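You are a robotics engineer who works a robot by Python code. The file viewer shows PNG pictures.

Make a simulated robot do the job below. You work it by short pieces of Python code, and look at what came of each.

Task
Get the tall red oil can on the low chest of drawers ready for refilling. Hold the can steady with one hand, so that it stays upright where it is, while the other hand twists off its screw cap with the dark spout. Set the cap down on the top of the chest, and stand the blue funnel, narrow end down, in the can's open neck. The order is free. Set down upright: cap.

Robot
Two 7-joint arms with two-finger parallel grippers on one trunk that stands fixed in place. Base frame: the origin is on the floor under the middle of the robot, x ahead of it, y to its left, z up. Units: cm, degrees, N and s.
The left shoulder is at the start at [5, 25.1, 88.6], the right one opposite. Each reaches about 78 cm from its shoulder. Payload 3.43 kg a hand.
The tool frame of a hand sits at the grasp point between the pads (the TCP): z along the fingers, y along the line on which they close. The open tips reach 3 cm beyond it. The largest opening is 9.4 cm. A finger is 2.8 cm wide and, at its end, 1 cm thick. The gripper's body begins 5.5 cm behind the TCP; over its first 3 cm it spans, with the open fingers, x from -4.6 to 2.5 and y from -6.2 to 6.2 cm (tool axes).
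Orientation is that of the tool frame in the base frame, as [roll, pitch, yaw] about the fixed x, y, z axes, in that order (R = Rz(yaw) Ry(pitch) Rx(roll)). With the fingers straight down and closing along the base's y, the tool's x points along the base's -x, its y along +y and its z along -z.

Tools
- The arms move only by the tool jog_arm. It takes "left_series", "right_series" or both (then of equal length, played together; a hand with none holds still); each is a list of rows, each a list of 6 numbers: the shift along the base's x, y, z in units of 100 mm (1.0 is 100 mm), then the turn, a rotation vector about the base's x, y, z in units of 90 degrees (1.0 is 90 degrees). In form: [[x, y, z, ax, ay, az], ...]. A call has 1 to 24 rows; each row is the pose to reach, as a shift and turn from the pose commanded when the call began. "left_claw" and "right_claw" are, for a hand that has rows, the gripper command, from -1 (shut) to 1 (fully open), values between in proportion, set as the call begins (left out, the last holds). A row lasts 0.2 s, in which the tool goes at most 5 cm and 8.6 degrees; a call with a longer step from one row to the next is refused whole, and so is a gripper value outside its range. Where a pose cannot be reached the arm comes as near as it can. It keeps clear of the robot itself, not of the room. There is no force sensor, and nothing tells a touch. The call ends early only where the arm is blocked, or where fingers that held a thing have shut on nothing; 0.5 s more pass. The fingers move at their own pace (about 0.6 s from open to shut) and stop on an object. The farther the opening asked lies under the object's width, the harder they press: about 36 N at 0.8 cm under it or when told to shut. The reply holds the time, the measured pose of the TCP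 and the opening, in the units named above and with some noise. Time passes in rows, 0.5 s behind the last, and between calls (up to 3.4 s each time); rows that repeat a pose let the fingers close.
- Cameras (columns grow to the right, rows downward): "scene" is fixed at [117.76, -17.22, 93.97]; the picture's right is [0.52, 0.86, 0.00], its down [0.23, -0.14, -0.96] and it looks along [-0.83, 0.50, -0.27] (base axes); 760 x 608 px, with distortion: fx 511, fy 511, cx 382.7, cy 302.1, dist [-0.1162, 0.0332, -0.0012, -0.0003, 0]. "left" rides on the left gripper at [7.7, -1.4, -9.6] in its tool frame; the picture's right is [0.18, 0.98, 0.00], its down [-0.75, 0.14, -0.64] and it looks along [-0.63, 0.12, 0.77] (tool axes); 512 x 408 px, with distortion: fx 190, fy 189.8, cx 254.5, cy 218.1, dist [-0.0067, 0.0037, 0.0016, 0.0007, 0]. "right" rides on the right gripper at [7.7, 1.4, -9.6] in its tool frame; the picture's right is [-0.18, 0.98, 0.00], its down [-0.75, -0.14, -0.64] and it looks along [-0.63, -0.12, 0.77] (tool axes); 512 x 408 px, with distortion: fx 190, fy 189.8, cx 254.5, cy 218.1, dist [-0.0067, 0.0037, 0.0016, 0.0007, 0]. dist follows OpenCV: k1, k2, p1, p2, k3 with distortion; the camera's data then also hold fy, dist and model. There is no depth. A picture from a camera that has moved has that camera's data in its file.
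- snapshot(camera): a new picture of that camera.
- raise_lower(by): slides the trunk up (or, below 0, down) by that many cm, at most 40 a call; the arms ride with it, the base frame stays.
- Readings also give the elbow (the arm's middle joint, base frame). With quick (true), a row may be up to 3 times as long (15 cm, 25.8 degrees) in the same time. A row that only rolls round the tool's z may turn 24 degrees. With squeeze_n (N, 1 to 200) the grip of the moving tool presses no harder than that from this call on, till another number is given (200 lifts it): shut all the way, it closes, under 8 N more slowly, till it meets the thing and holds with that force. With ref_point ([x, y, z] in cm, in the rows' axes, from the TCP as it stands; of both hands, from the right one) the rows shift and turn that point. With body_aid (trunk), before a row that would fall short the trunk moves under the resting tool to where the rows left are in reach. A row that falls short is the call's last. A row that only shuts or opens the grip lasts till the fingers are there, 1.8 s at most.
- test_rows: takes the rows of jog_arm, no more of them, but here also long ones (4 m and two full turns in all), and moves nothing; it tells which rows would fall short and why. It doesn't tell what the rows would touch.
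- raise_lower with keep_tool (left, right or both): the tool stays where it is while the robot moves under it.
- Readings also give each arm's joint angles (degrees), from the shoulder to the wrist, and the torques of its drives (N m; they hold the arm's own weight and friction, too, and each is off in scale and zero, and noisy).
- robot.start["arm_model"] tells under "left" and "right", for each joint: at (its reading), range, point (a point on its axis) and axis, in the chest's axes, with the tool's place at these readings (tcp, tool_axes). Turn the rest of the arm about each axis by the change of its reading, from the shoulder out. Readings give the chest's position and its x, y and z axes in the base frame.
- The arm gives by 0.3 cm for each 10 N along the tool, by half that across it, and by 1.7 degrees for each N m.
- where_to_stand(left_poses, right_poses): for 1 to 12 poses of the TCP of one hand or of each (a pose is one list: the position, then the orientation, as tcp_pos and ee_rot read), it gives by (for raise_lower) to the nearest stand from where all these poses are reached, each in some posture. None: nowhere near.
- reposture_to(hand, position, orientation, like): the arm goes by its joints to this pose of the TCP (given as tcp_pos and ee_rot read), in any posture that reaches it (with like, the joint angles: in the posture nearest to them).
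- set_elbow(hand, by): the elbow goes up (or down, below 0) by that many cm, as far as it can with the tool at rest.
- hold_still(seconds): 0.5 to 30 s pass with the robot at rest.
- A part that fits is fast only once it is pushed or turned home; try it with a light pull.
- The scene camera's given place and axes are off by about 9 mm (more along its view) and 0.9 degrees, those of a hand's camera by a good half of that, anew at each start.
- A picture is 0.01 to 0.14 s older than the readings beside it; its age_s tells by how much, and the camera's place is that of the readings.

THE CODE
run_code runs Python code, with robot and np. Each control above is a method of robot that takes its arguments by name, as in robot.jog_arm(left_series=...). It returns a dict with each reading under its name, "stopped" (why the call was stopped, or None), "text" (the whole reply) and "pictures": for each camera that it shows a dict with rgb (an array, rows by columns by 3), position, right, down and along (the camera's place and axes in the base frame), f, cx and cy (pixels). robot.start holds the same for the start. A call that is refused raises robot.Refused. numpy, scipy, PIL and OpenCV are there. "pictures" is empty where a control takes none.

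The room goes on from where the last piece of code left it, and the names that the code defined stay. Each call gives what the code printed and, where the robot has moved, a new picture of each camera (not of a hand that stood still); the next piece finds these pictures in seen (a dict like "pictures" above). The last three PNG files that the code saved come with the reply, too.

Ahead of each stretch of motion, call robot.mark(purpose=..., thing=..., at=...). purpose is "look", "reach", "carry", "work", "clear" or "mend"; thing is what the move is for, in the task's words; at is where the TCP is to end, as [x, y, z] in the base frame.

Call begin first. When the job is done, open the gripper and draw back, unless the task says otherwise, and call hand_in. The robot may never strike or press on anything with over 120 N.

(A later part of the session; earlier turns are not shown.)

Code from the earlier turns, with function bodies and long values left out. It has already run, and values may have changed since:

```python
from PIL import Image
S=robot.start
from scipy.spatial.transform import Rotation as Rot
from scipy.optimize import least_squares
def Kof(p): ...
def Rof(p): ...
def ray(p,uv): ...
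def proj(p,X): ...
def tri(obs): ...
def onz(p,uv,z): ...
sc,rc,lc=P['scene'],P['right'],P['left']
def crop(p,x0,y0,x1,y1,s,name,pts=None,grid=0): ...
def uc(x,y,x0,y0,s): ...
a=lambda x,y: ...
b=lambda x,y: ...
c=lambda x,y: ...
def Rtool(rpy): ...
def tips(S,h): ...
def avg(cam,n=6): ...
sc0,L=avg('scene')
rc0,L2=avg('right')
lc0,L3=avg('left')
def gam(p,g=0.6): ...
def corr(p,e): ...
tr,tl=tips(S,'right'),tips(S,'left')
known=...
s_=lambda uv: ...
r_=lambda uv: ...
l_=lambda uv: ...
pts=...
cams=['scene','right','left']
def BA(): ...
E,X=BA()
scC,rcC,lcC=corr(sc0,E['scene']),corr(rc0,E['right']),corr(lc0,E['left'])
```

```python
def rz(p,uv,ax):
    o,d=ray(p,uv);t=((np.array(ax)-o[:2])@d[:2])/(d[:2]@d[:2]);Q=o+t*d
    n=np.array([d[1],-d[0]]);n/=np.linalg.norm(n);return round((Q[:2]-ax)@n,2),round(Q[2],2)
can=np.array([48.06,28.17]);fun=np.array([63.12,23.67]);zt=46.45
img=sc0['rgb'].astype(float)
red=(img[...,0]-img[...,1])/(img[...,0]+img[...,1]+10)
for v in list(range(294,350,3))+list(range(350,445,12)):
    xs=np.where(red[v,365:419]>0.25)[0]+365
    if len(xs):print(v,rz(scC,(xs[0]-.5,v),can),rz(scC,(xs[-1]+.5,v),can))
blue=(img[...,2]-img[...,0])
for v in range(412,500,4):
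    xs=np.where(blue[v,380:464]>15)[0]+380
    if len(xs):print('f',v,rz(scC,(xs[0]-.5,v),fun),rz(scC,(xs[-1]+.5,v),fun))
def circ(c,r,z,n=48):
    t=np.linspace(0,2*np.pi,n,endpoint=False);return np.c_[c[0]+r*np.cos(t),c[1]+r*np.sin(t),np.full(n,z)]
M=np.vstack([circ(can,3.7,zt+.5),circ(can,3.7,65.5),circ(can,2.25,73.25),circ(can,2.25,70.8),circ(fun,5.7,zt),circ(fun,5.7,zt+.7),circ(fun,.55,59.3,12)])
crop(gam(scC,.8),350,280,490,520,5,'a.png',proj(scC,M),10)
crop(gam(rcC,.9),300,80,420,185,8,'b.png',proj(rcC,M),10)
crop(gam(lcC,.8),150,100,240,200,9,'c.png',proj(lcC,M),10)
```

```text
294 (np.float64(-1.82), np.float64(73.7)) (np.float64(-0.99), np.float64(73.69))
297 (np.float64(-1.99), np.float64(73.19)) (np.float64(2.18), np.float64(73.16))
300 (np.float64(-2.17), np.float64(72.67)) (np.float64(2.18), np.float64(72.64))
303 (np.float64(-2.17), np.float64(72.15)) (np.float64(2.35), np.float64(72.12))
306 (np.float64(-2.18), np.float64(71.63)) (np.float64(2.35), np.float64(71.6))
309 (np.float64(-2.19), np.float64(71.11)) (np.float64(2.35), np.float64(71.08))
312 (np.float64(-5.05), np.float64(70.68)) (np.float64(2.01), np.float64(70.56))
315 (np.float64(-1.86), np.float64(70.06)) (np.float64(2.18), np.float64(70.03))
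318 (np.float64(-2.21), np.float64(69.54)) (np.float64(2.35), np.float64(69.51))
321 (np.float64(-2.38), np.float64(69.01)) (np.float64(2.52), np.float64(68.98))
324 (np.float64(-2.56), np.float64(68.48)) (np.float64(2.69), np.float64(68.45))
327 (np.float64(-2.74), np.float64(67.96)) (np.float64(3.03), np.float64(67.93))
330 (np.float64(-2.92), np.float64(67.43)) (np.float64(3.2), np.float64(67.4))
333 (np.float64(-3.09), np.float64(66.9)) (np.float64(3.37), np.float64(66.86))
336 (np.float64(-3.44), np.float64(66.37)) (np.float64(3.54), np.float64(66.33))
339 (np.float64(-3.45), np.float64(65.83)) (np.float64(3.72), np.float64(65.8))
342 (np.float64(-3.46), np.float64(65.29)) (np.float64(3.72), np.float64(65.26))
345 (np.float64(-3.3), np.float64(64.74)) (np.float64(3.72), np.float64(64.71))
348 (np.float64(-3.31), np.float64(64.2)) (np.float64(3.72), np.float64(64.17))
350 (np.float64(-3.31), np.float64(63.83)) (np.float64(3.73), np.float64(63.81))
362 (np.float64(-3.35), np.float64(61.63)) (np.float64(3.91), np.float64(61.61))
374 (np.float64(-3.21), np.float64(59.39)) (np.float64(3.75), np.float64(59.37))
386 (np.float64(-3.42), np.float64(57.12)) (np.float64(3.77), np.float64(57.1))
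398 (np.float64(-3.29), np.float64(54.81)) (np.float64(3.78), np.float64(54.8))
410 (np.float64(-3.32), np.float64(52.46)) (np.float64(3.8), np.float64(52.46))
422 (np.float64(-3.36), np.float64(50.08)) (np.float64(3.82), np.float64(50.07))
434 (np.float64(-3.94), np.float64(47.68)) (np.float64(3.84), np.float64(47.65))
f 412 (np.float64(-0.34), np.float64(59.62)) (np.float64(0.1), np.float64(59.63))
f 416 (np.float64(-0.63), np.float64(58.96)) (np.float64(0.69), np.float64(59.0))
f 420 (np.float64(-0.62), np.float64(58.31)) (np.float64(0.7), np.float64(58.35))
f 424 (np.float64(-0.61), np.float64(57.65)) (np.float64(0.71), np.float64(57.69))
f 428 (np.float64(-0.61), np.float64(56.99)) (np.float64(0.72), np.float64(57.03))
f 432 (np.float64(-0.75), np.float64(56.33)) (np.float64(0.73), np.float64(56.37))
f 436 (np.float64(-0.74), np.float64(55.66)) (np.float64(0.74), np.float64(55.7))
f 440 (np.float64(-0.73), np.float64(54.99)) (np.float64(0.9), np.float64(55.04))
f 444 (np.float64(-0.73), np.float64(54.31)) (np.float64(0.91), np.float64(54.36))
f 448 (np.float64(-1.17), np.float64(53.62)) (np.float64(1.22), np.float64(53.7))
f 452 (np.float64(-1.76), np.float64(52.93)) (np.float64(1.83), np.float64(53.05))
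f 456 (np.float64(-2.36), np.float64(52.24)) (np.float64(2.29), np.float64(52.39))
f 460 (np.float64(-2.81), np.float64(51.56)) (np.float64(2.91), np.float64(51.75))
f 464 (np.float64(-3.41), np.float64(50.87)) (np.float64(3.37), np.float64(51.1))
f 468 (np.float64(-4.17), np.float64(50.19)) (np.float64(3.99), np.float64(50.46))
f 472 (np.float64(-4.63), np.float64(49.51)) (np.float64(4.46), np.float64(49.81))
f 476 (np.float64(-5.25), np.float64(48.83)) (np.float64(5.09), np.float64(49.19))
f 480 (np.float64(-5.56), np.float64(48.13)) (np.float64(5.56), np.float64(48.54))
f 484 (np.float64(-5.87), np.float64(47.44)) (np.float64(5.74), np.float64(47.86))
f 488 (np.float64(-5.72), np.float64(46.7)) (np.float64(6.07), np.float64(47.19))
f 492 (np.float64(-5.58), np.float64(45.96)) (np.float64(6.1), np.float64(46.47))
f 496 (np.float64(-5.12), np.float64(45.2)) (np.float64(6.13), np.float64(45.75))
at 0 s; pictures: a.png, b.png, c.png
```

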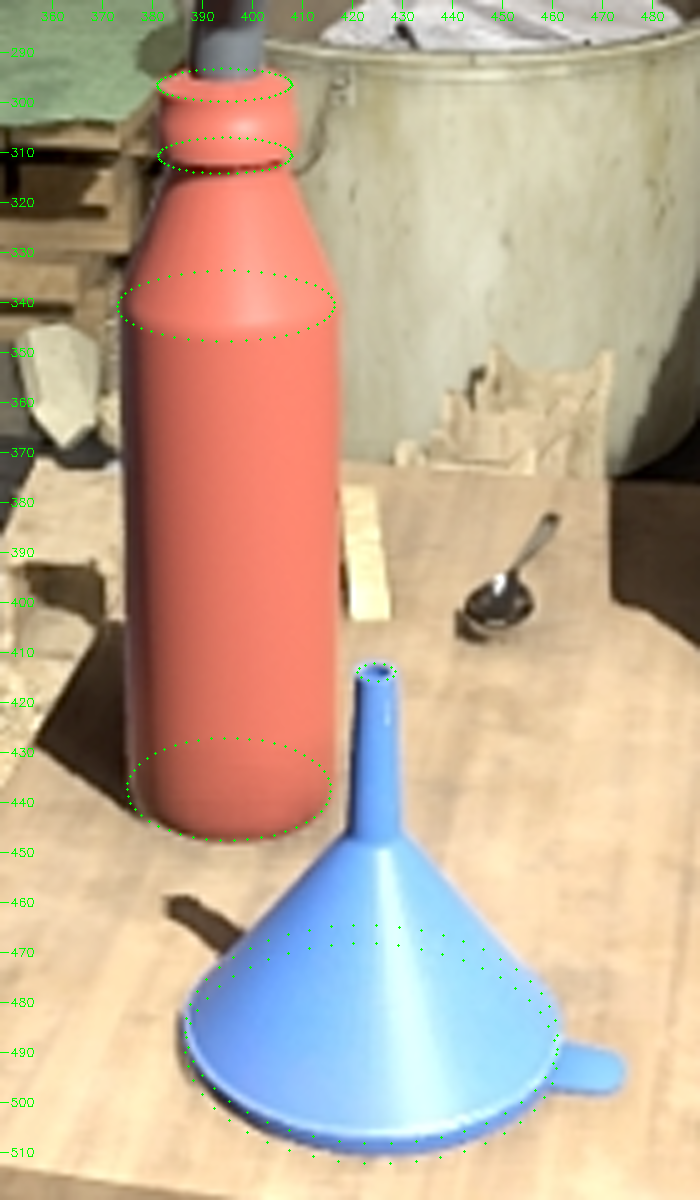

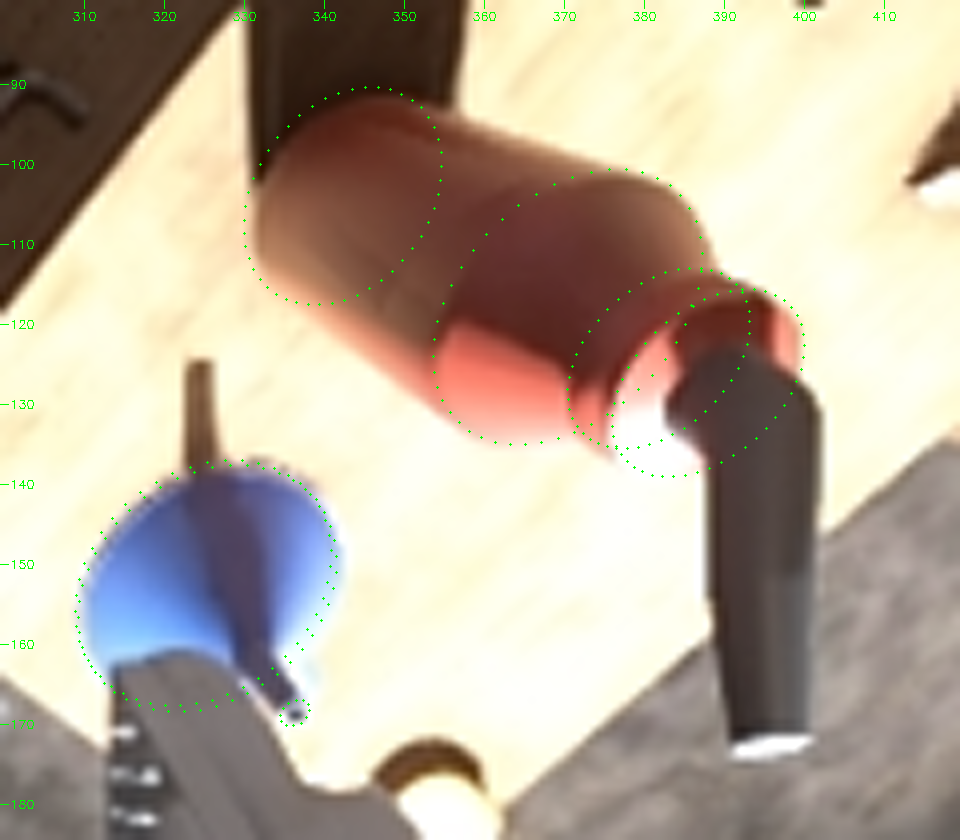

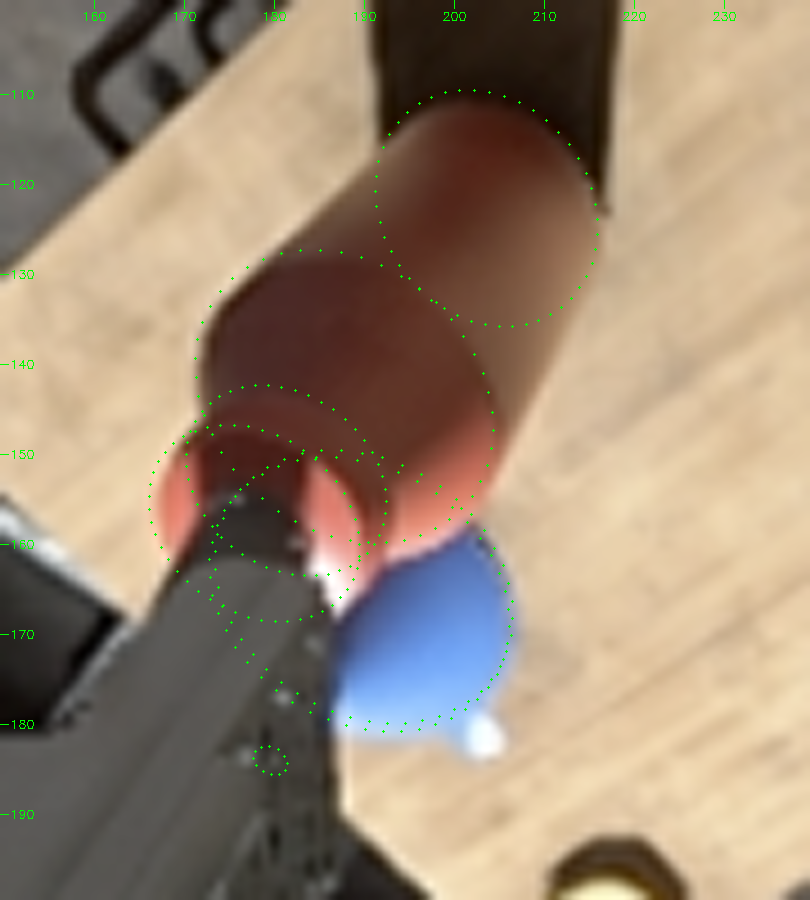

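```python
can=np.array([48.15,28.25]);fun=np.array([63.15,23.7]);zt=46.6
for n,u,v in [('k1',(394.7,284.5),(394.5,131)),('k2',(398.6,266),(395.3,152)),('tip',(405.6,251.6),(396,172.8))]:
    Q,e=tri([(scC,u),(rcC,v)]);d=Q[:2]-can;print(n,Q,e,np.linalg.norm(d),np.degrees(np.arctan2(d[1],d[0])))
AM=S['arm_model']
def fk(h,q,cz=88.56):
    m=AM[h];R=np.eye(3);t=np.zeros(3);pp=[]
    for i in range(7):
        p=np.array(m['point'][i]);ax=np.array(m['axis'][i]);ax=ax/np.linalg.norm(ax)
        pp.append(R@p+t)
        Ri=Rot.from_rotvec(ax*np.radians(q[i]-m['at'][i])).as_matrix()
        t=t+R@(p-Ri@p);R=R@Ri
    o=np.array([-0.05,0,cz])
    return R@np.array(m['tcp'])+t+o,R@np.array(m['tool_axes']).T,np.array(pp)+o
def ik(h,p,R,q0,cz,w=0.002):
    rg=np.array(AM[h]['range'],float);q0=np.clip(q0,rg[:,0]+.1,rg[:,1]-.1)
    def f(q):
        P_,R_,_=fk(h,q,cz);return np.r_[P_-p,np.degrees(Rot.from_matrix(R_@R.T).as_rotvec())*.5,w*(q-q0)]
    o=least_squares(f,q0,bounds=(rg[:,0],rg[:,1]),max_nfev=60);return o.x,np.linalg.norm(o.fun[:6])
def Rz(d):return Rot.from_euler('z',d,degrees=True).as_matrix()
def Ry(d):return Rot.from_euler('y',d,degrees=True).as_matrix()
def side(az,pitch,camup):
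    # fingers point along azimuth az, pitched down by pitch
    R=Rz(az)@Ry(90+pitch)
    return R@Rz(180) if camup else R
def top(azx,tilt=0):
    # tool x (camera side) toward azx; wrist leans away from it by tilt
    return Rz(azx)@Ry(-tilt)@np.diag([1,-1,-1.])
def rpy(R):return Rot.from_matrix(R).as_euler('xyz',degrees=True)
def rowsto(p0,R0,poses):
    return [list(map(float,np.r_[(np.array(p)-p0)/10,np.degrees(Rot.from_matrix(R@R0.T).as_rotvec())/90])) for p,R in poses]
pR0,RR0=np.array(S['right_tcp_pos']),Rtool(S['right_ee_rot']);pL0,RL0=np.array(S['left_tcp_pos']),Rtool(S['left_ee_rot'])
for az,pi,cu in [(50,10,0),(50,10,1),(60,20,0),(60,20,1)]:
    print(az,pi,cu,robot.where_to_stand(right_poses=[[*can,60,*rpy(side(az,pi,cu))]],left_poses=[[*can,74,*rpy(top(z,10))] for z in(-16,74,164,254)])['text'])
for az in(-50,-30,20,40,60):
  for cu in (0,1): print(az,cu,robot.where_to_stand(left_poses=[[*fun,56,*rpy(side(az,0,cu))]])['text'])
```

```text
k1 [48.1  28.28 75.33] [array([ 0.3, -0.3]), array([-0.4, -0.1])] 0.05794082696626291 151.70317304551997
k2 [50.8  27.26 78.95] [array([ 0.1, -0.1]), array([-0.1, -0.1])] 2.8280234119626946 -20.545654155611423
tip [53.7  26.66 81.7 ] [array([ 0.2, -0.2]), array([-0.2, -0.1])] 5.777687252719104 -15.960202546964673
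50 10 0 by: None
50 10 1 by: None
60 20 0 by: -10.0
60 20 1 by: -10.0
solution.py:74: UserWarning: Gimbal lock detected. Setting third angle to zero since it is not possible to uniquely determine all angles.
-50 0 by: -10.0
-50 1 by: -10.0
-30 0 by: -10.0
-30 1 by: -10.0
20 0 by: -10.0
20 1 by: -10.0
40 0 by: -10.0
40 1 by: -10.0
60 0 by: None
60 1 by: None
at 0 s; pictures: scene
```

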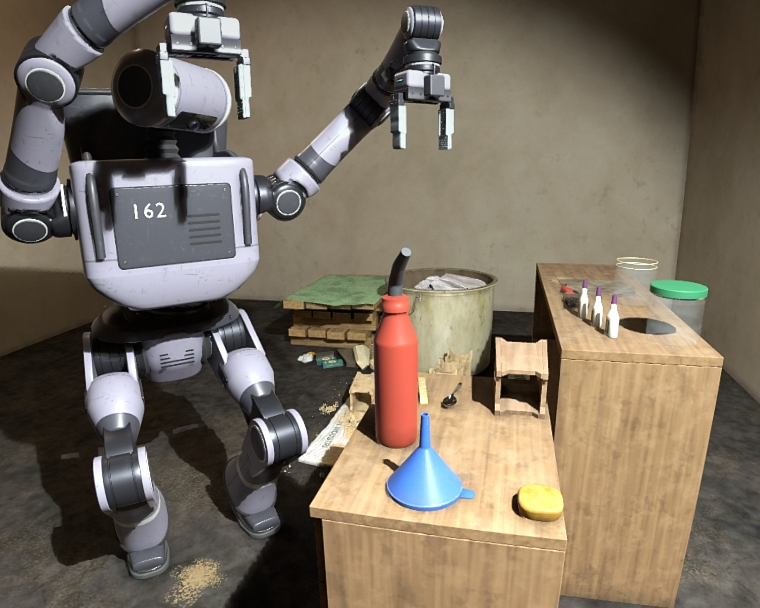

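```python
import warnings;warnings.filterwarnings('ignore')
from scipy.spatial.transform import Slerp
def slerp(R0,R1,s): return Rot.from_rotvec(s*Rot.from_matrix(R1@R0.T).as_rotvec()).as_matrix()@R0
def margin(h,q):
    rg=np.array(AM[h]['range']);return min((q-rg[:,0]).min(),(rg[:,1]-q).min())
def ikm(h,p,R,q0,cz):
    rg=np.array(AM[h]['range'],float);q0=np.clip(q0,rg[:,0]+.1,rg[:,1]-.1)
    def f(q):
        P_,R_,_=fk(h,q,cz);m=np.minimum(q-rg[:,0],rg[:,1]-q)
        return np.r_[P_-p,np.degrees(Rot.from_matrix(R_@R.T).as_rotvec())*.5,.004*(q-q0),.006*np.maximum(0,15-m)]
    o=least_squares(f,q0,bounds=(rg[:,0],rg[:,1]),max_nfev=25);return o.x,np.linalg.norm(o.fun[:6])
def follow(h,poses,q,cz=78.56,v=False):
    mx=0
    for p,R in poses:
        q,e=ikm(h,p,R,q,cz);mx=max(mx,e)
        if v:print(np.round(p,1),q.round(0),round(e,2),fk(h,q,cz)[2][3].round(0))
    return q,mx
qR=np.array(S['right_joint angles']);qL=np.array(S['left_joint angles'])
dz=np.array([0,0,-10.])
for az in(65,75):
  for pi in(10,20):
    for cu in(0,):
        R1=side(az,pi,cu);p1=np.r_[can,60]-R1[:,2]*1
        poses=[((pR0+dz)*(1-s)+p1*s,slerp(RR0,R1,s)) for s in np.linspace(.125,1,8)]
        q,mx=follow('right',poses,qR);print(az,pi,cu,q.round(0),round(mx,2),fk('right',q,78.56)[2][[3,5]].round(0).tolist(),robot.where_to_stand(right_poses=[[*p1,*rpy(R1)]])['text'])
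piv=np.r_[can,72.1]
def capPose(az,tilt=12,up=0):
    R=top(az,tilt);return piv-R[:,2]*2.0+[0,0,up],R
poses=[((pL0+dz)*(1-s)+capPose(-17,12,10)[0]*s,top(180-197*s,12*s)) for s in np.linspace(.125,1,8)]+[capPose(-17+d) for d in range(0,350,20)]
follow('left',poses,qL,v=True)
```

```text
65 10 0 [  61.  -12.  -82.   63. -164.   13. -137.] 0.01 [[30.0, -17.0, 65.0], [40.0, 10.0, 63.0]] by: -10.0
65 20 0 [  81.  -14. -103.   63. -155.   15. -114.] 0.0 [[33.0, -16.0, 74.0], [40.0, 11.0, 67.0]] by: -10.0
75 10 0 [  74.  -13.  -99.   57. -152.   -4. -129.] 0.0 [[32.0, -17.0, 70.0], [43.0, 9.0, 63.0]] by: -10.0
75 20 0 [  90.  -17. -118.   57. -123.   -5. -132.] 0.0 [[33.0, -15.0, 78.0], [43.0, 10.0, 67.0]] by: -10.0
[39.  39.6 89.9] [ -17.  135.   36.   78.  131. -109.   -9.] 0.0 [13. 45. 99.]
[40.3 38.  89.1] [ -21.  137.   39.   78.  130. -108.  -31.] 0.0 [14. 45. 99.]
[41.5 36.4 88.2] [ -24.  138.   43.   79.  128. -107.  -53.] 0.0 [16. 44. 99.]
[42.8 34.8 87.4] [ -28.  138.   48.   81.  125. -105.  -73.] 0.0 [17. 44. 98.]
[44.  33.2 86.6] [ -31.  138.   53.   83.  121. -102.  -94.] 0.0 [18. 44. 98.]
[45.3 31.6 85.7] [ -35.  137.   58.   84.  118. -100. -115.] 0.0 [19. 44. 97.]
[46.5 30.  84.9] [ -39.  136.   63.   85.  116.  -96. -137.] 0.0 [20. 45. 96.]
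[47.8 28.4 84.1] [ -44.  135.   68.   84.  116.  -94. -160.] 0.0 [21. 45. 94.]
[47.8 28.4 74.1] [ -51.  129.   64.   97.  109.  -82. -156.] 0.0 [21. 47. 91.]
[47.7 28.2 74.1] [ -49.  131.   61.   98.  107.  -82. -134.] 0.0 [21. 46. 92.]
[47.8 28.1 74.1] [ -48.  134.   60.   97.  107.  -84. -113.] 0.0 [22. 45. 93.]
[47.8 28.  74.1] [-49. 138.  59.  95. 107. -87. -93.] 0.0 [23. 44. 93.]
[48.  27.9 74.1] [-50. 140.  59.  92. 108. -90. -74.] 0.0 [24. 43. 93.]
[48.1 27.8 74.1] [-52. 143.  60.  88. 110. -94. -55.] 0.0 [25. 42. 93.]
[48.2 27.8 74.1] [-53. 145.  60.  83. 112. -97. -38.] 0.0 [26. 41. 93.]
[48.4 27.9 74.1] [-55. 146.  60.  79. 115. -99. -21.] 0.0 [26. 40. 93.]
[48.5 28.  74.1] [ -55.  146.   59.   75.  119. -101.   -3.] 0.0 [27. 40. 92.]
[48.5 28.1 74.1] [ -56.  146.   59.   73.  123. -101.   14.] 0.0 [27. 40. 92.]
[48.6 28.3 74.1] [-56. 145.  58.  72. 126. -99.  32.] 0.0 [26. 41. 92.]
[48.5 28.4 74.1] [-55. 143.  57.  73. 128. -97.  51.] 0.0 [26. 42. 92.]
[48.5 28.5 74.1] [-53. 141.  56.  75. 130. -93.  70.] 0.0 [25. 43. 92.]
[48.3 28.6 74.1] [-51. 138.  55.  79. 130. -89.  90.] 0.0 [24. 44. 92.]
[48.2 28.7 74.1] [-49. 136.  53.  83. 130. -84. 111.] 0.0 [23. 45. 92.]
[48.1 28.7 74.1] [-45. 134.  50.  87. 129. -79. 132.] 0.0 [21. 45. 93.]
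[47.9 28.6 74.1] [-42. 134.  47.  92. 127. -75. 154.] 0.0 [20. 46. 94.]
[47.8 28.5 74.1] [-33. 140.  34.  95. 131. -66. 172.] 0.0 [19. 44. 97.]
at 0 s; pictures: scene
```

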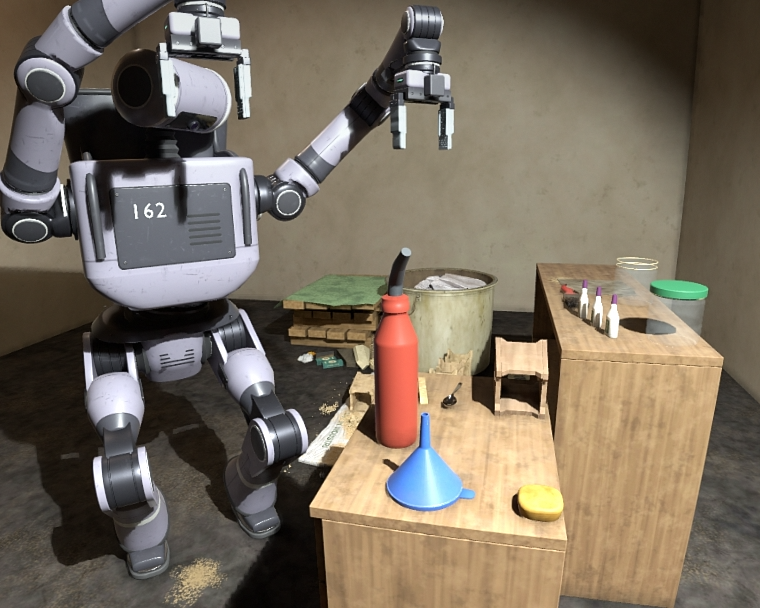

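```python
robot.mark(purpose="reach",thing="tall red oil can",at=[40.2,1.7,94.8])
st=robot.raise_lower(by=-10)
print(st['text'])
cmd={'left':(pL0+dz,RL0),'right':(pR0+dz,RR0)}
RH=side(70,15,0);pH=np.r_[can,60]-RH[:,2]*0.8
dH=np.array([np.cos(np.radians(70)),np.sin(np.radians(70)),0])
pHpre=pH-dH*9+[0,0,1.0]
def ease(n):
    t=np.arange(1,n+1)/n;a=0.12
    return np.where(t<a,t*t/(2*a),np.where(t>1-a,1-a-(1-t)**2/(2*a),t-a/2))/(1-a)
def bez(pp,s):
    pp=[np.array(p,float) for p in pp]
    while len(pp)>1:pp=[(1-s)*a_+s*b_ for a_,b_ in zip(pp,pp[1:])]
    return pp[0]
posesR=[(bez([cmd['right'][0],[41,5,72],pHpre],s),slerp(RR0,RH,s)) for s in ease(24)]
print(robot.test_rows(right_series=rowsto(*cmd['right'],posesR[1::2]+[(pH,RH)]))['text'])
pCpre=capPose(-17,12,11.5)[0]
posesL=[(bez([cmd['left'][0],[44,33,92],pCpre],s),top(180-197*s,12*s)) for s in np.arange(1,25)/24]
print(robot.test_rows(left_series=rowsto(*cmd['left'],posesL[3::4]+[capPose(-17+d) for d in range(0,350,20)]))['text'])
```

```text
t: 1.8
left_tcp_pos: [37.91, 41.21, 90.73]
left_ee_rot: [-179.9, 0.0, -179.9]
left_grip_width: 9.41
left_joint angles: [-13.0, 133.7, 33.2, 78.1, 130.9, -109.3, 13.5]
left_joint torques: [8.07, 6.93, 4.13, -3.66, -0.11, 0.06, 0.12]
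left_elbow: [11.14, 45.83, 99.0]
right_tcp_pos: [40.23, 1.69, 95.02]
right_ee_rot: [179.9, 0.1, -180.0]
right_grip_width: 9.4
right_joint angles: [139.5, -10.2, -102.3, 37.7, -42.1, 115.2, -126.4]
right_joint torques: [8.81, 5.34, 1.27, -4.91, 0.0, -0.03, 0.0]
right_elbow: [24.02, -17.86, 100.04]
trunk travel left (down, up): [-0.1, 43.0]
chest position: [0.02, 0.11, 78.55]
chest axes: [[1.0, 0.0, 0.0], [0.0, 1.0, 0.0], [0.0, 0.0, 1.0]]
every row is in reach
left hand would fall short: row 6, 7, 8 (row 6: joint 2, 7 at its end (1 is at the shoulder); short by 0.2 cm and 14.0 degrees; another posture of the arm reaches the last pose; with body_aid the robot looks for a place from which the rows are in reach)
at 2 s; pictures: scene, right, left
```

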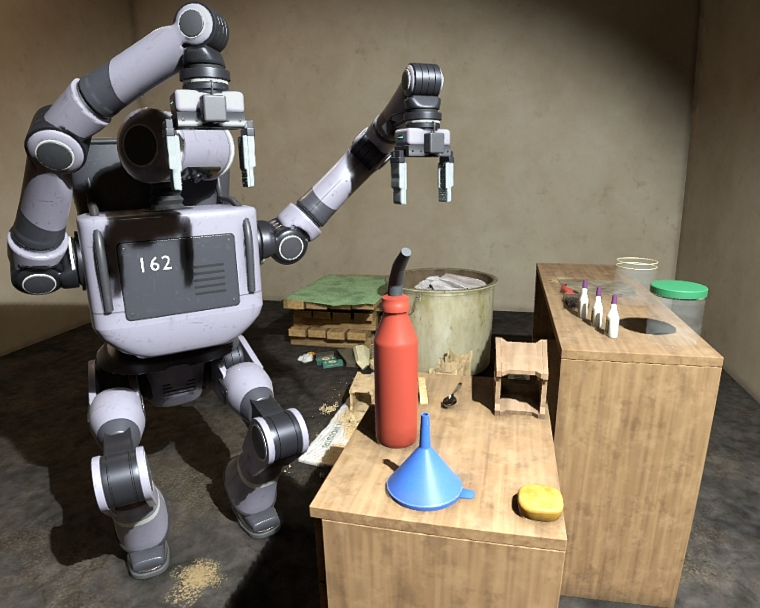

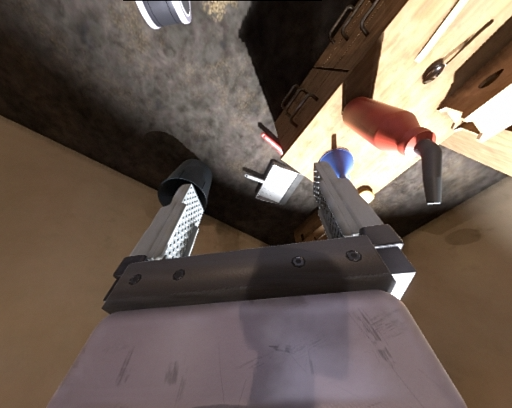

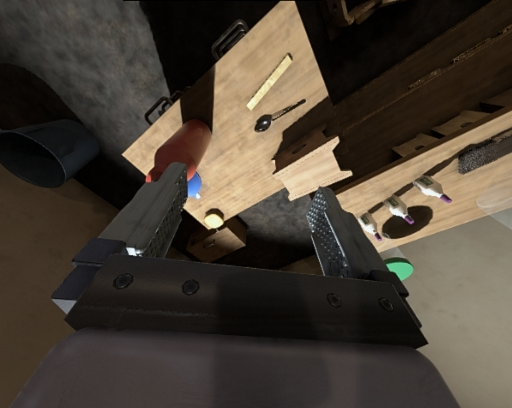

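```python
seen1=dict(seen);st1=st
for a0 in(-5,0,5,10):
    pCpre=capPose(a0,12,11.5)[0]
    posesL=[(bez([cmd['left'][0],[44,33,92],pCpre],s),top(180-(180-a0)*s,12*s)) for s in np.arange(1,25)/24]
    print(a0,robot.test_rows(left_series=rowsto(*cmd['left'],posesL[3::4]+[capPose(a0+d) for d in [0,30,60,90,120,150,180,210,240,270,300,310,320,330,340,350,360,370]]))['text'])
scC1,rcC1,lcC1=[corr(seen[k],E[k]) for k in cams]
M=np.vstack([circ(can,3.62,zt+.5),circ(can,3.62,65.5),circ(can,2.2,73.25),circ(can,2.25,70.9),circ(fun,5.8,zt+.7),circ(fun,.55,59.3,12),[X['tip']]])
crop(gam(scC1,.8),340,50,480,330,4,'a.png',proj(scC1,np.vstack([M,tips(st,'left')])),10)
crop(gam(rcC1,.9),310,80,460,215,6,'b.png',proj(rcC1,M),10)
```

```text
-5 left hand would fall short: row 6, 7, 8, 21, 22, 23, 24 (row 6: joint 2, 7 at its end (1 is at the shoulder); short by 0.4 cm and 27.0 degrees; another posture of the arm reaches the last pose; with body_aid the robot looks for a place from which the rows are in reach)
0 left hand would fall short: row 6, 7, 8, 21, 22, 23, 24 (row 6: joint 2, 7 at its end (1 is at the shoulder); short by 0.4 cm and 32.0 degrees; another posture of the arm reaches the last pose; with body_aid the robot looks for a place from which the rows are in reach)
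5 left hand would fall short: row 20, 21, 22, 23 (row 20: joint 2, 7 at its end (1 is at the shoulder); short by 0.3 cm and 5.0 degrees; another posture of the arm reaches the last pose; with body_aid the robot looks for a place from which the rows are in reach)
10 left hand would fall short: row 20, 21, 22, 23 (row 20: joint 2, 7 at its end (1 is at the shoulder); short by 0.3 cm and 10.0 degrees; another posture of the arm reaches the last pose; with body_aid the robot looks for a place from which the rows are in reach)
at 2 s; pictures: scene, a.png, b.png
```

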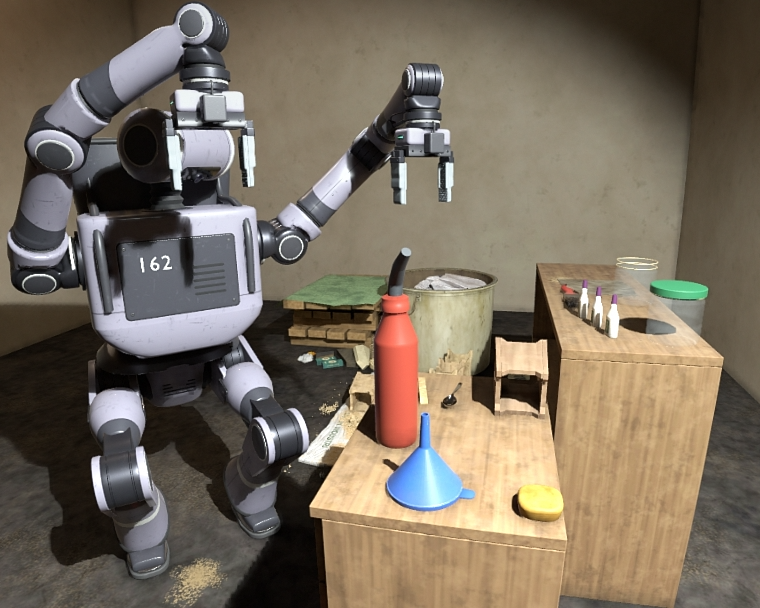

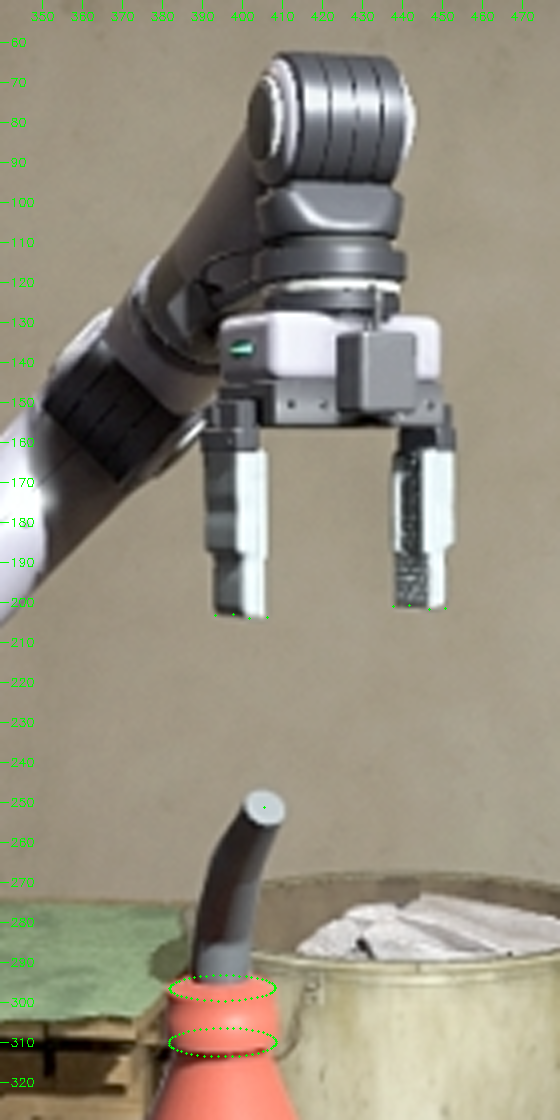

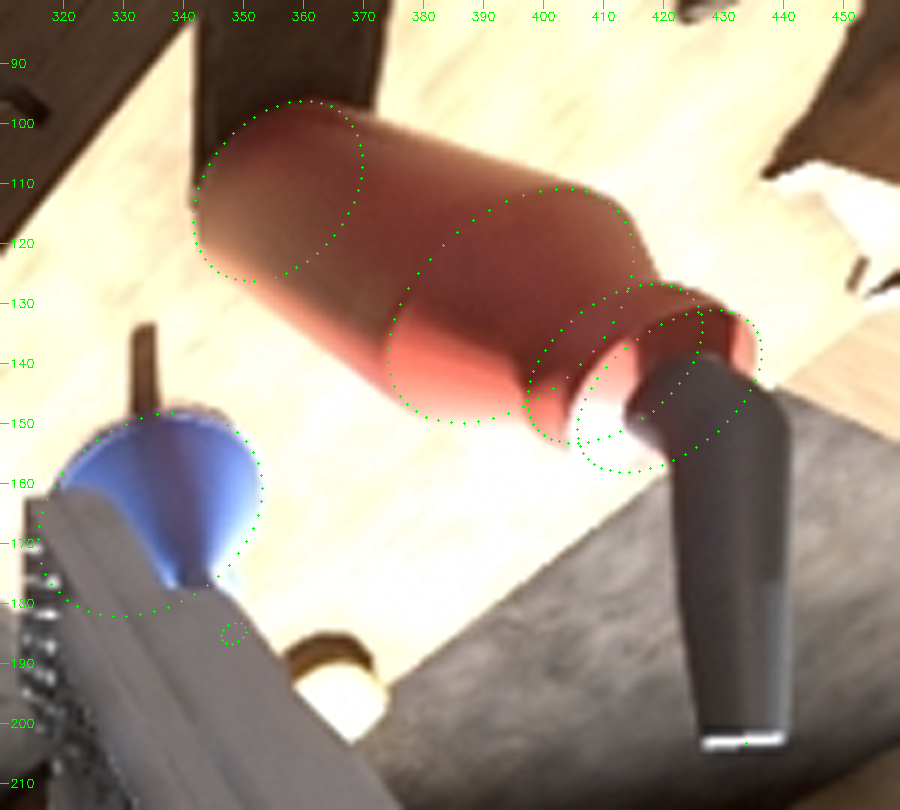

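```python
def rowsto(p0,R0,poses):
    out=[];prev=np.zeros(3)
    for p,R in poses:
        v=np.degrees(Rot.from_matrix(R@R0.T).as_rotvec());n=np.linalg.norm(v)
        if n>1e-6: v=min([v*(n+360*k)/n for k in(-1,0,1)],key=lambda w:np.linalg.norm(w-prev))
        prev=v;out.append(list(map(float,np.r_[(np.array(p)-p0)/10,v/90])))
    return out
for a0 in(-25,-17,-10,0):
    pCpre=capPose(a0,12,11.5)[0]
    posesL=[(bez([cmd['left'][0],[44,33,92],pCpre],s),top(180-(180-a0)*s,12*s)) for s in np.arange(1,25)/24]
    print(a0,robot.test_rows(left_series=rowsto(*cmd['left'],posesL[3::4]+[capPose(a0+d) for d in [0,30,60,90,120,150,180,210,240,270,300,310,320,330,340,350,360,370]]))['text'])
```

```text
-25 left hand would fall short: row 23, 24 (row 23: joint 2, 7 at its end (1 is at the shoulder); short by 0.3 cm and 5.0 degrees; another posture of the arm reaches the last pose; with body_aid the robot looks for a place from which the rows are in reach)
-17 left hand would fall short: row 22, 23, 24 (row 22: joint 2, 7 at its end (1 is at the shoulder); short by 0.1 cm and 4.0 degrees; another posture of the arm reaches the last pose; with body_aid the robot looks for a place from which the rows are in reach)
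-10 left hand would fall short: row 22, 23, 24 (row 22: joint 2, 7 at its end (1 is at the shoulder); short by 0.3 cm and 10.0 degrees; another posture of the arm reaches the last pose; with body_aid the robot looks for a place from which the rows are in reach)
0 left hand would fall short: row 21, 22, 23, 24 (row 21: joint 2, 7 at its end (1 is at the shoulder); short by 0.4 cm and 11.0 degrees; another posture of the arm reaches the last pose; with body_aid the robot looks for a place from which the rows are in reach)
at 2 s; pictures: scene
```

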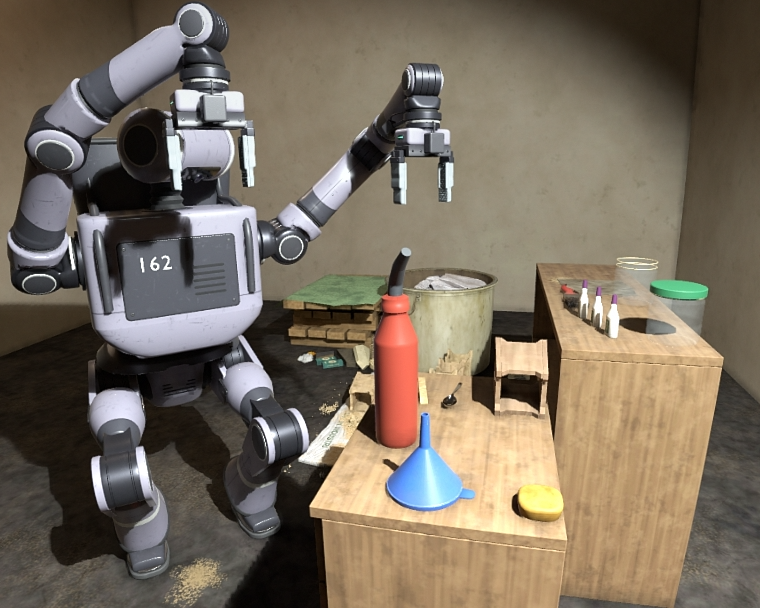

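```python
LOG=[]
def go(L=None,R=None,lc=None,rc=None,show=True,**kw):
    global st
    k=dict(kw)
    if L is not None:k['left_series']=rowsto(*cmd['left'],L)
    if R is not None:k['right_series']=rowsto(*cmd['right'],R)
    if lc is not None:k['left_claw']=lc
    if rc is not None:k['right_claw']=rc
    st=robot.jog_arm(**k);LOG.append(st)
    if L is not None:cmd['left']=(np.array(L[-1][0],float),L[-1][1])
    if R is not None:cmd['right']=(np.array(R[-1][0],float),R[-1][1])
    if show or st['stopped']:print(st['text'])
    for h in('left','right'):
        print(h,'err',np.array(st[h+'_tcp_pos'])-cmd[h][0],np.degrees(Rot.from_matrix(Rtool(st[h+'_ee_rot'])@cmd[h][1].T).as_rotvec()))
    if st['stopped']:raise RuntimeError(st['stopped'])
    return st
a0=-17
pCpre=capPose(a0,12,9)[0]
posesL=[(bez([cmd['left'][0],[45,31,93],pCpre],s),top(180-(180-a0)*s,12*s)) for s in np.arange(1,25)/24]
robot.mark(purpose="reach",thing="tall red oil can and its screw cap",at=list(map(float,pH)))
go(posesL,posesR,lc=1,rc=1);
```

```text
t: 7.0
left_tcp_pos: [47.66, 28.25, 83.02]
left_ee_rot: [179.9, -12.0, -17.2]
left_grip_width: 9.41
left_joint angles: [-44.9, 134.1, 68.1, 86.2, 115.4, -92.7, -159.8]
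left_joint torques: [11.69, 3.97, 5.45, -3.56, -0.19, 0.26, 0.05]
left_elbow: [20.91, 45.04, 93.77]
right_tcp_pos: [44.87, 19.17, 61.4]
right_ee_rot: [-179.8, 74.8, -109.5]
right_grip_width: 9.4
right_joint angles: [73.5, 6.0, -94.3, 88.1, -161.8, 15.8, -122.0]
right_joint torques: [11.04, -1.02, 5.8, 1.8, -0.14, -0.25, -0.04]
right_elbow: [33.59, -26.17, 69.8]
left joints allow a turn about the tool's z of: [10.0, -340.0]
right joints allow a turn about the tool's z of: [140.0, -50.0]
trunk travel left (down, up): [-0.1, 43.0]
chest position: [0.02, 0.11, 78.6]
chest axes: [[1.0, 0.0, 0.0001], [0.0, 1.0, 0.0], [-0.0001, 0.0, 1.0]]
left err [-0.09 -0.12 -0.04] [-0.09  0.03 -0.22]
right err [0.06 0.1  0.19] [-0.21  0.02  0.31]
at 7 s; pictures: scene, right, left
```

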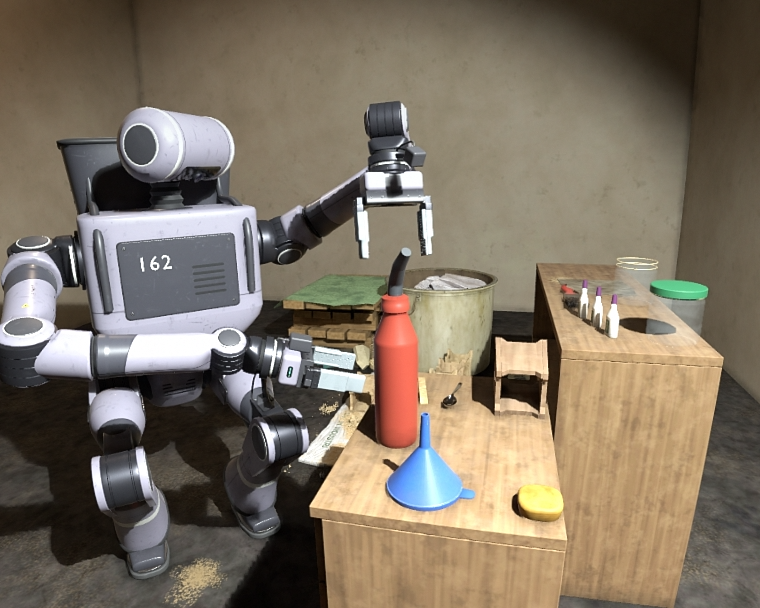

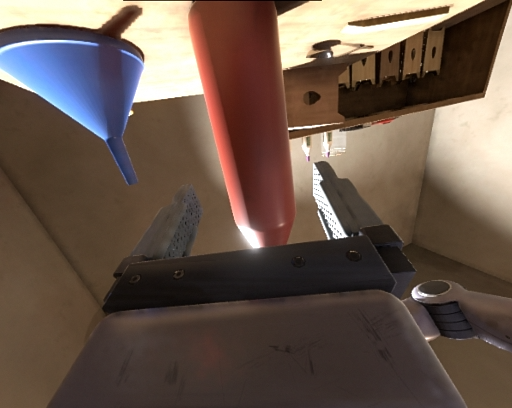

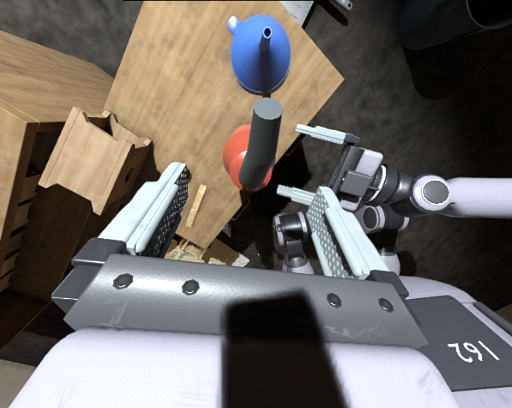

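```python
st2=st
sc2,_=avg('scene',4);rc2,_=avg('right',4);lc2,_=avg('left',4)
scC2,rcC2,lcC2=corr(sc2,E['scene']),corr(rc2,E['right']),corr(lc2,E['left'])
M=np.vstack([circ(can,3.62,zt+1),circ(can,3.62,65.5),circ(can,2.2,73.25),circ(can,2.25,70.9),circ(fun,5.8,zt+.7),circ(fun,.55,59.3,12),circ(fun,.85,54.1,12),[X['tip'],X['A']]])
crop(gam(scC2,.8),270,160,450,410,4,'a.png',proj(scC2,np.vstack([tips(st,'right'),tips(st,'left')])),10)
crop(gam(rcC2,.8),0,0,340,260,3,'b.png',proj(rcC2,np.vstack([M,tips(st,'right')])),20)
crop(gam(lcC2,.9),160,0,360,220,5,'c.png',proj(lcC2,np.vstack([M,tips(st,'right'),tips(st,'left')])),10)
```

```text
at 7 s; pictures: a.png, b.png, c.png
```

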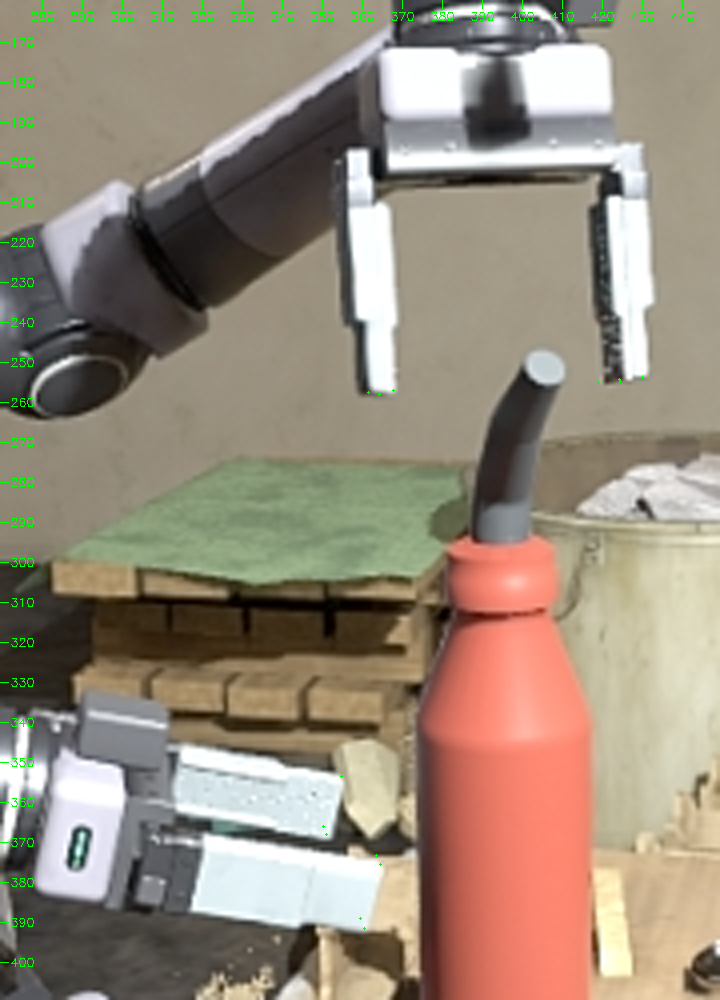

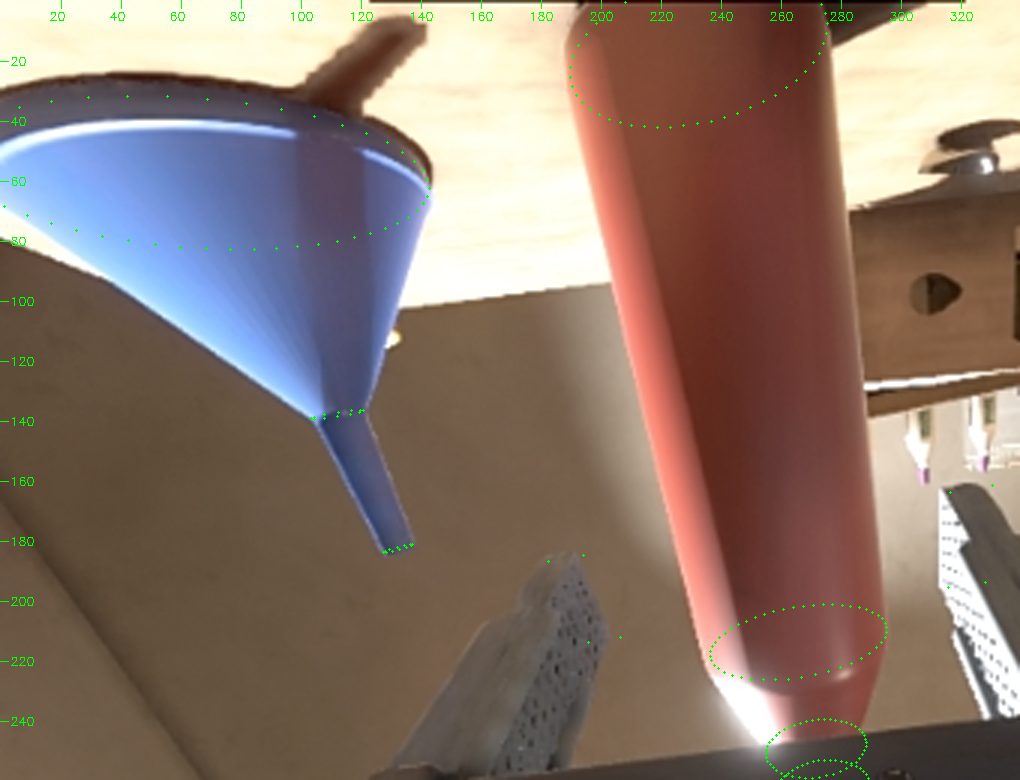

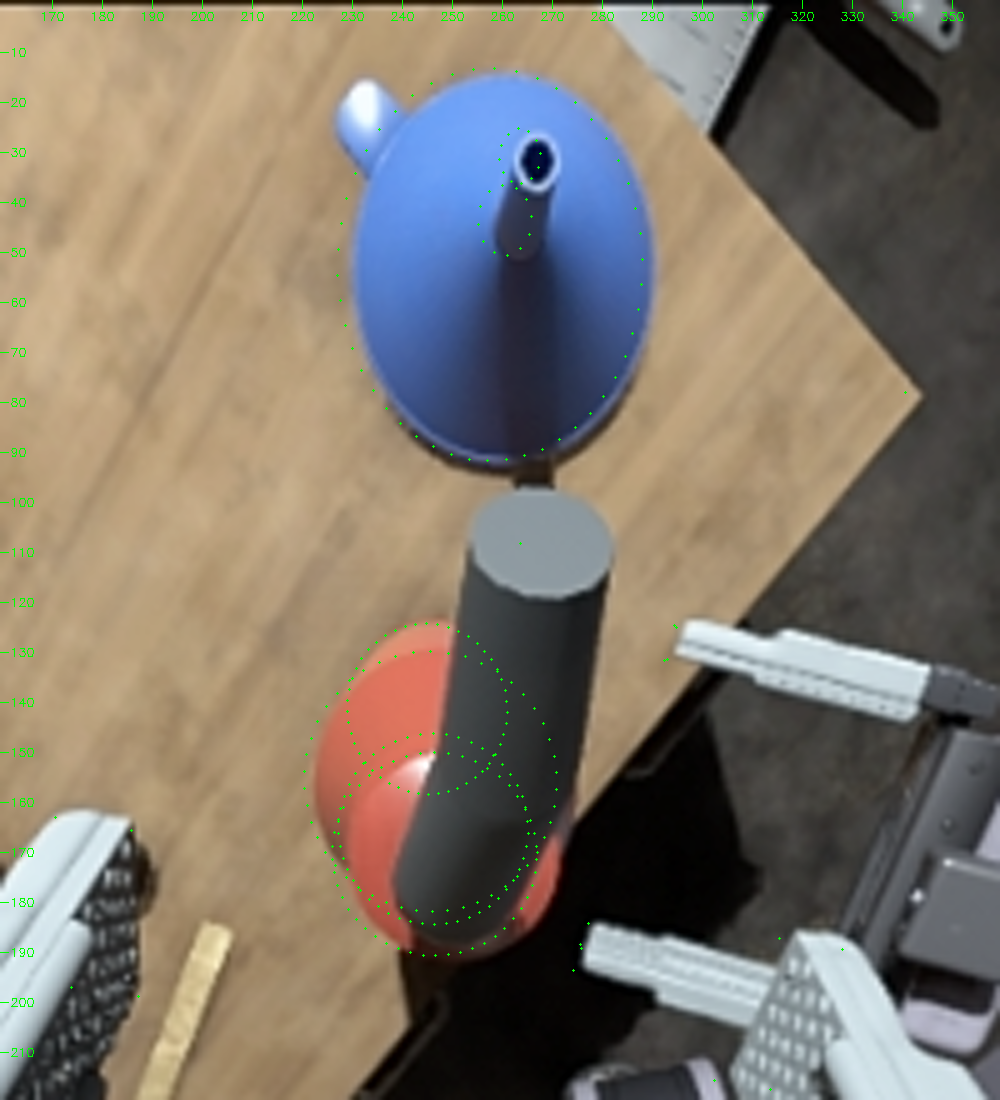

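```python
l2=lambda uv:('left',lc2,uv); r2=lambda uv:('right',rc2,uv)
pts['tip']+=[l2((267.7,108)),('right',seen1['right'],(433.3,202.8))];pts['ftip']+=[l2((267,31.7)),r2((132.6,183))]
pts['A']+=[l2((343.7,78.7))];pts['ruler']+=[l2((203.3,185))];pts['cap']+=[l2((249.7,170))]
pts['fj']=[r2((113.5,138.5)),s_((424.7,445.5)),l2((263.3,45))]
pts['st1']+=[l2((133,145))] if False else []
tr2,tl2=tips(st2,'right'),tips(st2,'left')
print(proj(scC2,tr2),proj(scC2,tl2),proj(lcC2,tr2))
known=[k for k in known if not(k[0]=='left' and k[3]==(185,163))]+[('left',lc0,tl[2],(185.5,163.3),1.5),('left',lc0,tl[0],(186.8,195),2)]
known+=[('scene',sc2,tl2[6],(367.7,257.3),.7),('scene',sc2,tl2[2],(425.3,254),.7),('scene',sc2,tl2[3],(431,253.5),.7),
('scene',sc2,tr2[1],(364.5,375.7),.7),('scene',sc2,tr2[3],(361,392),.7),('scene',sc2,tr2[4],(354.7,353.5),.7),('scene',sc2,tr2[6],(351.8,368.7),.7)]
E,X=BA()
scC2,rcC2,lcC2=corr(sc2,E['scene']),corr(rc2,E['right']),corr(lc2,E['left'])
can2=X['cap'][:2]
for uv in[(191.5,50),(202.5,100),(230,200),(278,40),(284,100),(294,200)]:print(uv,rz(rcC2,uv,can2))
M=np.vstack([circ(can2,3.65,zt+1),circ(can2,3.65,65.5),circ(can2,2.2,73.25),circ(can2,2.25,70.9),[X['tip'],X['A']]])
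crop(gam(lcC2,.9),210,110,290,200,10,'c.png',proj(lcC2,M),10)
crop(gam(scC2,.9),365,280,425,350,12,'a.png',proj(scC2,M),10)
```

```text
[[363.61 373.34]
 [364.66 375.69]
 [359.56 389.1 ]
 [360.56 391.6 ]
 [354.76 353.64]
 [353.92 351.77]
 [351.15 368.04]
 [350.35 366.04]] [[419.02 255.2 ]
 [424.66 254.91]
 [424.29 254.29]
 [430.1  253.99]
 [364.31 258.09]
 [358.33 258.41]
 [367.9  257.24]
 [361.73 257.57]] [[292.41 131.68]
 [294.48 124.68]
 [292.9  131.5 ]
 [294.82 125.05]
 [275.64 188.36]
 [274.1  193.56]
 [277.23 184.28]
 [275.78 189.18]]
scene [ 0.53  0.22  0.55 -1.06 -0.17 -0.98]
right [ 0.08  0.13 -0.61 -0.07  0.29 -0.07]
left [ 0.2  -0.25  0.47  0.22 -0.35  0.02]
A [57.82  6.75 46.62] [array([-0.2, -0.1]), array([-0.5,  0.2]), array([ 0.3, -0.4]), array([-0.3, -0.3])]
B [83.19 32.13 46.62] [array([ 0.2, -0.1]), array([-0.6, -0.5])]
tip [53.66 26.49 81.66] [array([-0.3, -0.2]), array([-0.4, -0.4]), array([-0.2, -0. ]), array([0.1, 0.3])]
ftip [63.03 23.46 59.35] [array([-0.2,  0.3]), array([ 0. , -0.3]), array([-0.3, -0.1]), array([0. , 0.3])]
cap [48.19 27.99 73.24] [array([-0.4,  0.8]), array([0.2, 0.5]), array([0. , 0.9]), array([-0. ,  0.6])]
spoonend [35.67 53.31 47.21] [array([-0.5, -0. ]), array([-0.2,  0.1]), array([0.8, 0.3])]
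ruler [39.62 40.26 47.44] [array([-0.4,  0. ]), array([ 0.2, -0.4]), array([-0.1,  0.2]), array([-0.3, -0.6])]
st1 [51.37 48.73 56.19] [array([-0.2,  0.1]), array([0.2, 0.3])]
st2 [58.29 55.26 56.37] [array([-0.3,  0.6]), array([-0.5,  0.3]), array([1.2, 0.1])]
st3 [39.36 59.87 57.79] [array([ 0.2, -0.1]), array([-0.1, -0.2])]
st4 [47.28 67.64 57.92] [array([-0.5,  0.3]), array([0.4, 0.6])]
sponge [76.37 34.38 48.57] [array([ 0.1, -0.2]), array([-2.5,  0.2]), array([ 0.8, -0.2])]
tab [68.33 28.04 47.06] [array([-0.1,  0. ]), array([0.1, 0.1])]
fj [62.98 23.54 54.15] [array([-0.2, -0.2]), array([-0.2, -0.5]), array([-0.3, -0.1])]
[[-0.0, -0.3], [0.5, -0.2], [-0.3, 0.3], [-0.5, 0.6], [-0.5, 0.2], [0.6, -0.5], [1.3, -0.4], [0.1, -0.2], [0.2, -0.3], [0.1, -0.2], [-0.2, -0.2], [1.1, -0.5], [1.2, 1.5], [-0.2, -0.6], [0.7, -1.6], [-0.1, -0.2], [1.3, -1.5], [1.4, 1.3], [0.7, -0.2], [-0.4, 0.0], [-0.3, 0.2], [1.1, 0.2], [0.5, -0.1], [0.8, 0.5], [0.1, -0.2]]
(191.5, 50) (np.float64(3.84), np.float64(49.11))
(202.5, 100) (np.float64(3.97), np.float64(52.84))
(230, 200) (np.float64(3.73), np.float64(62.92))
(278, 40) (np.float64(-3.67), np.float64(49.73))
(284, 100) (np.float64(-3.66), np.float64(54.18))
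(294, 200) (np.float64(-3.64), np.float64(64.3))
at 7 s; pictures: c.png, a.png
```

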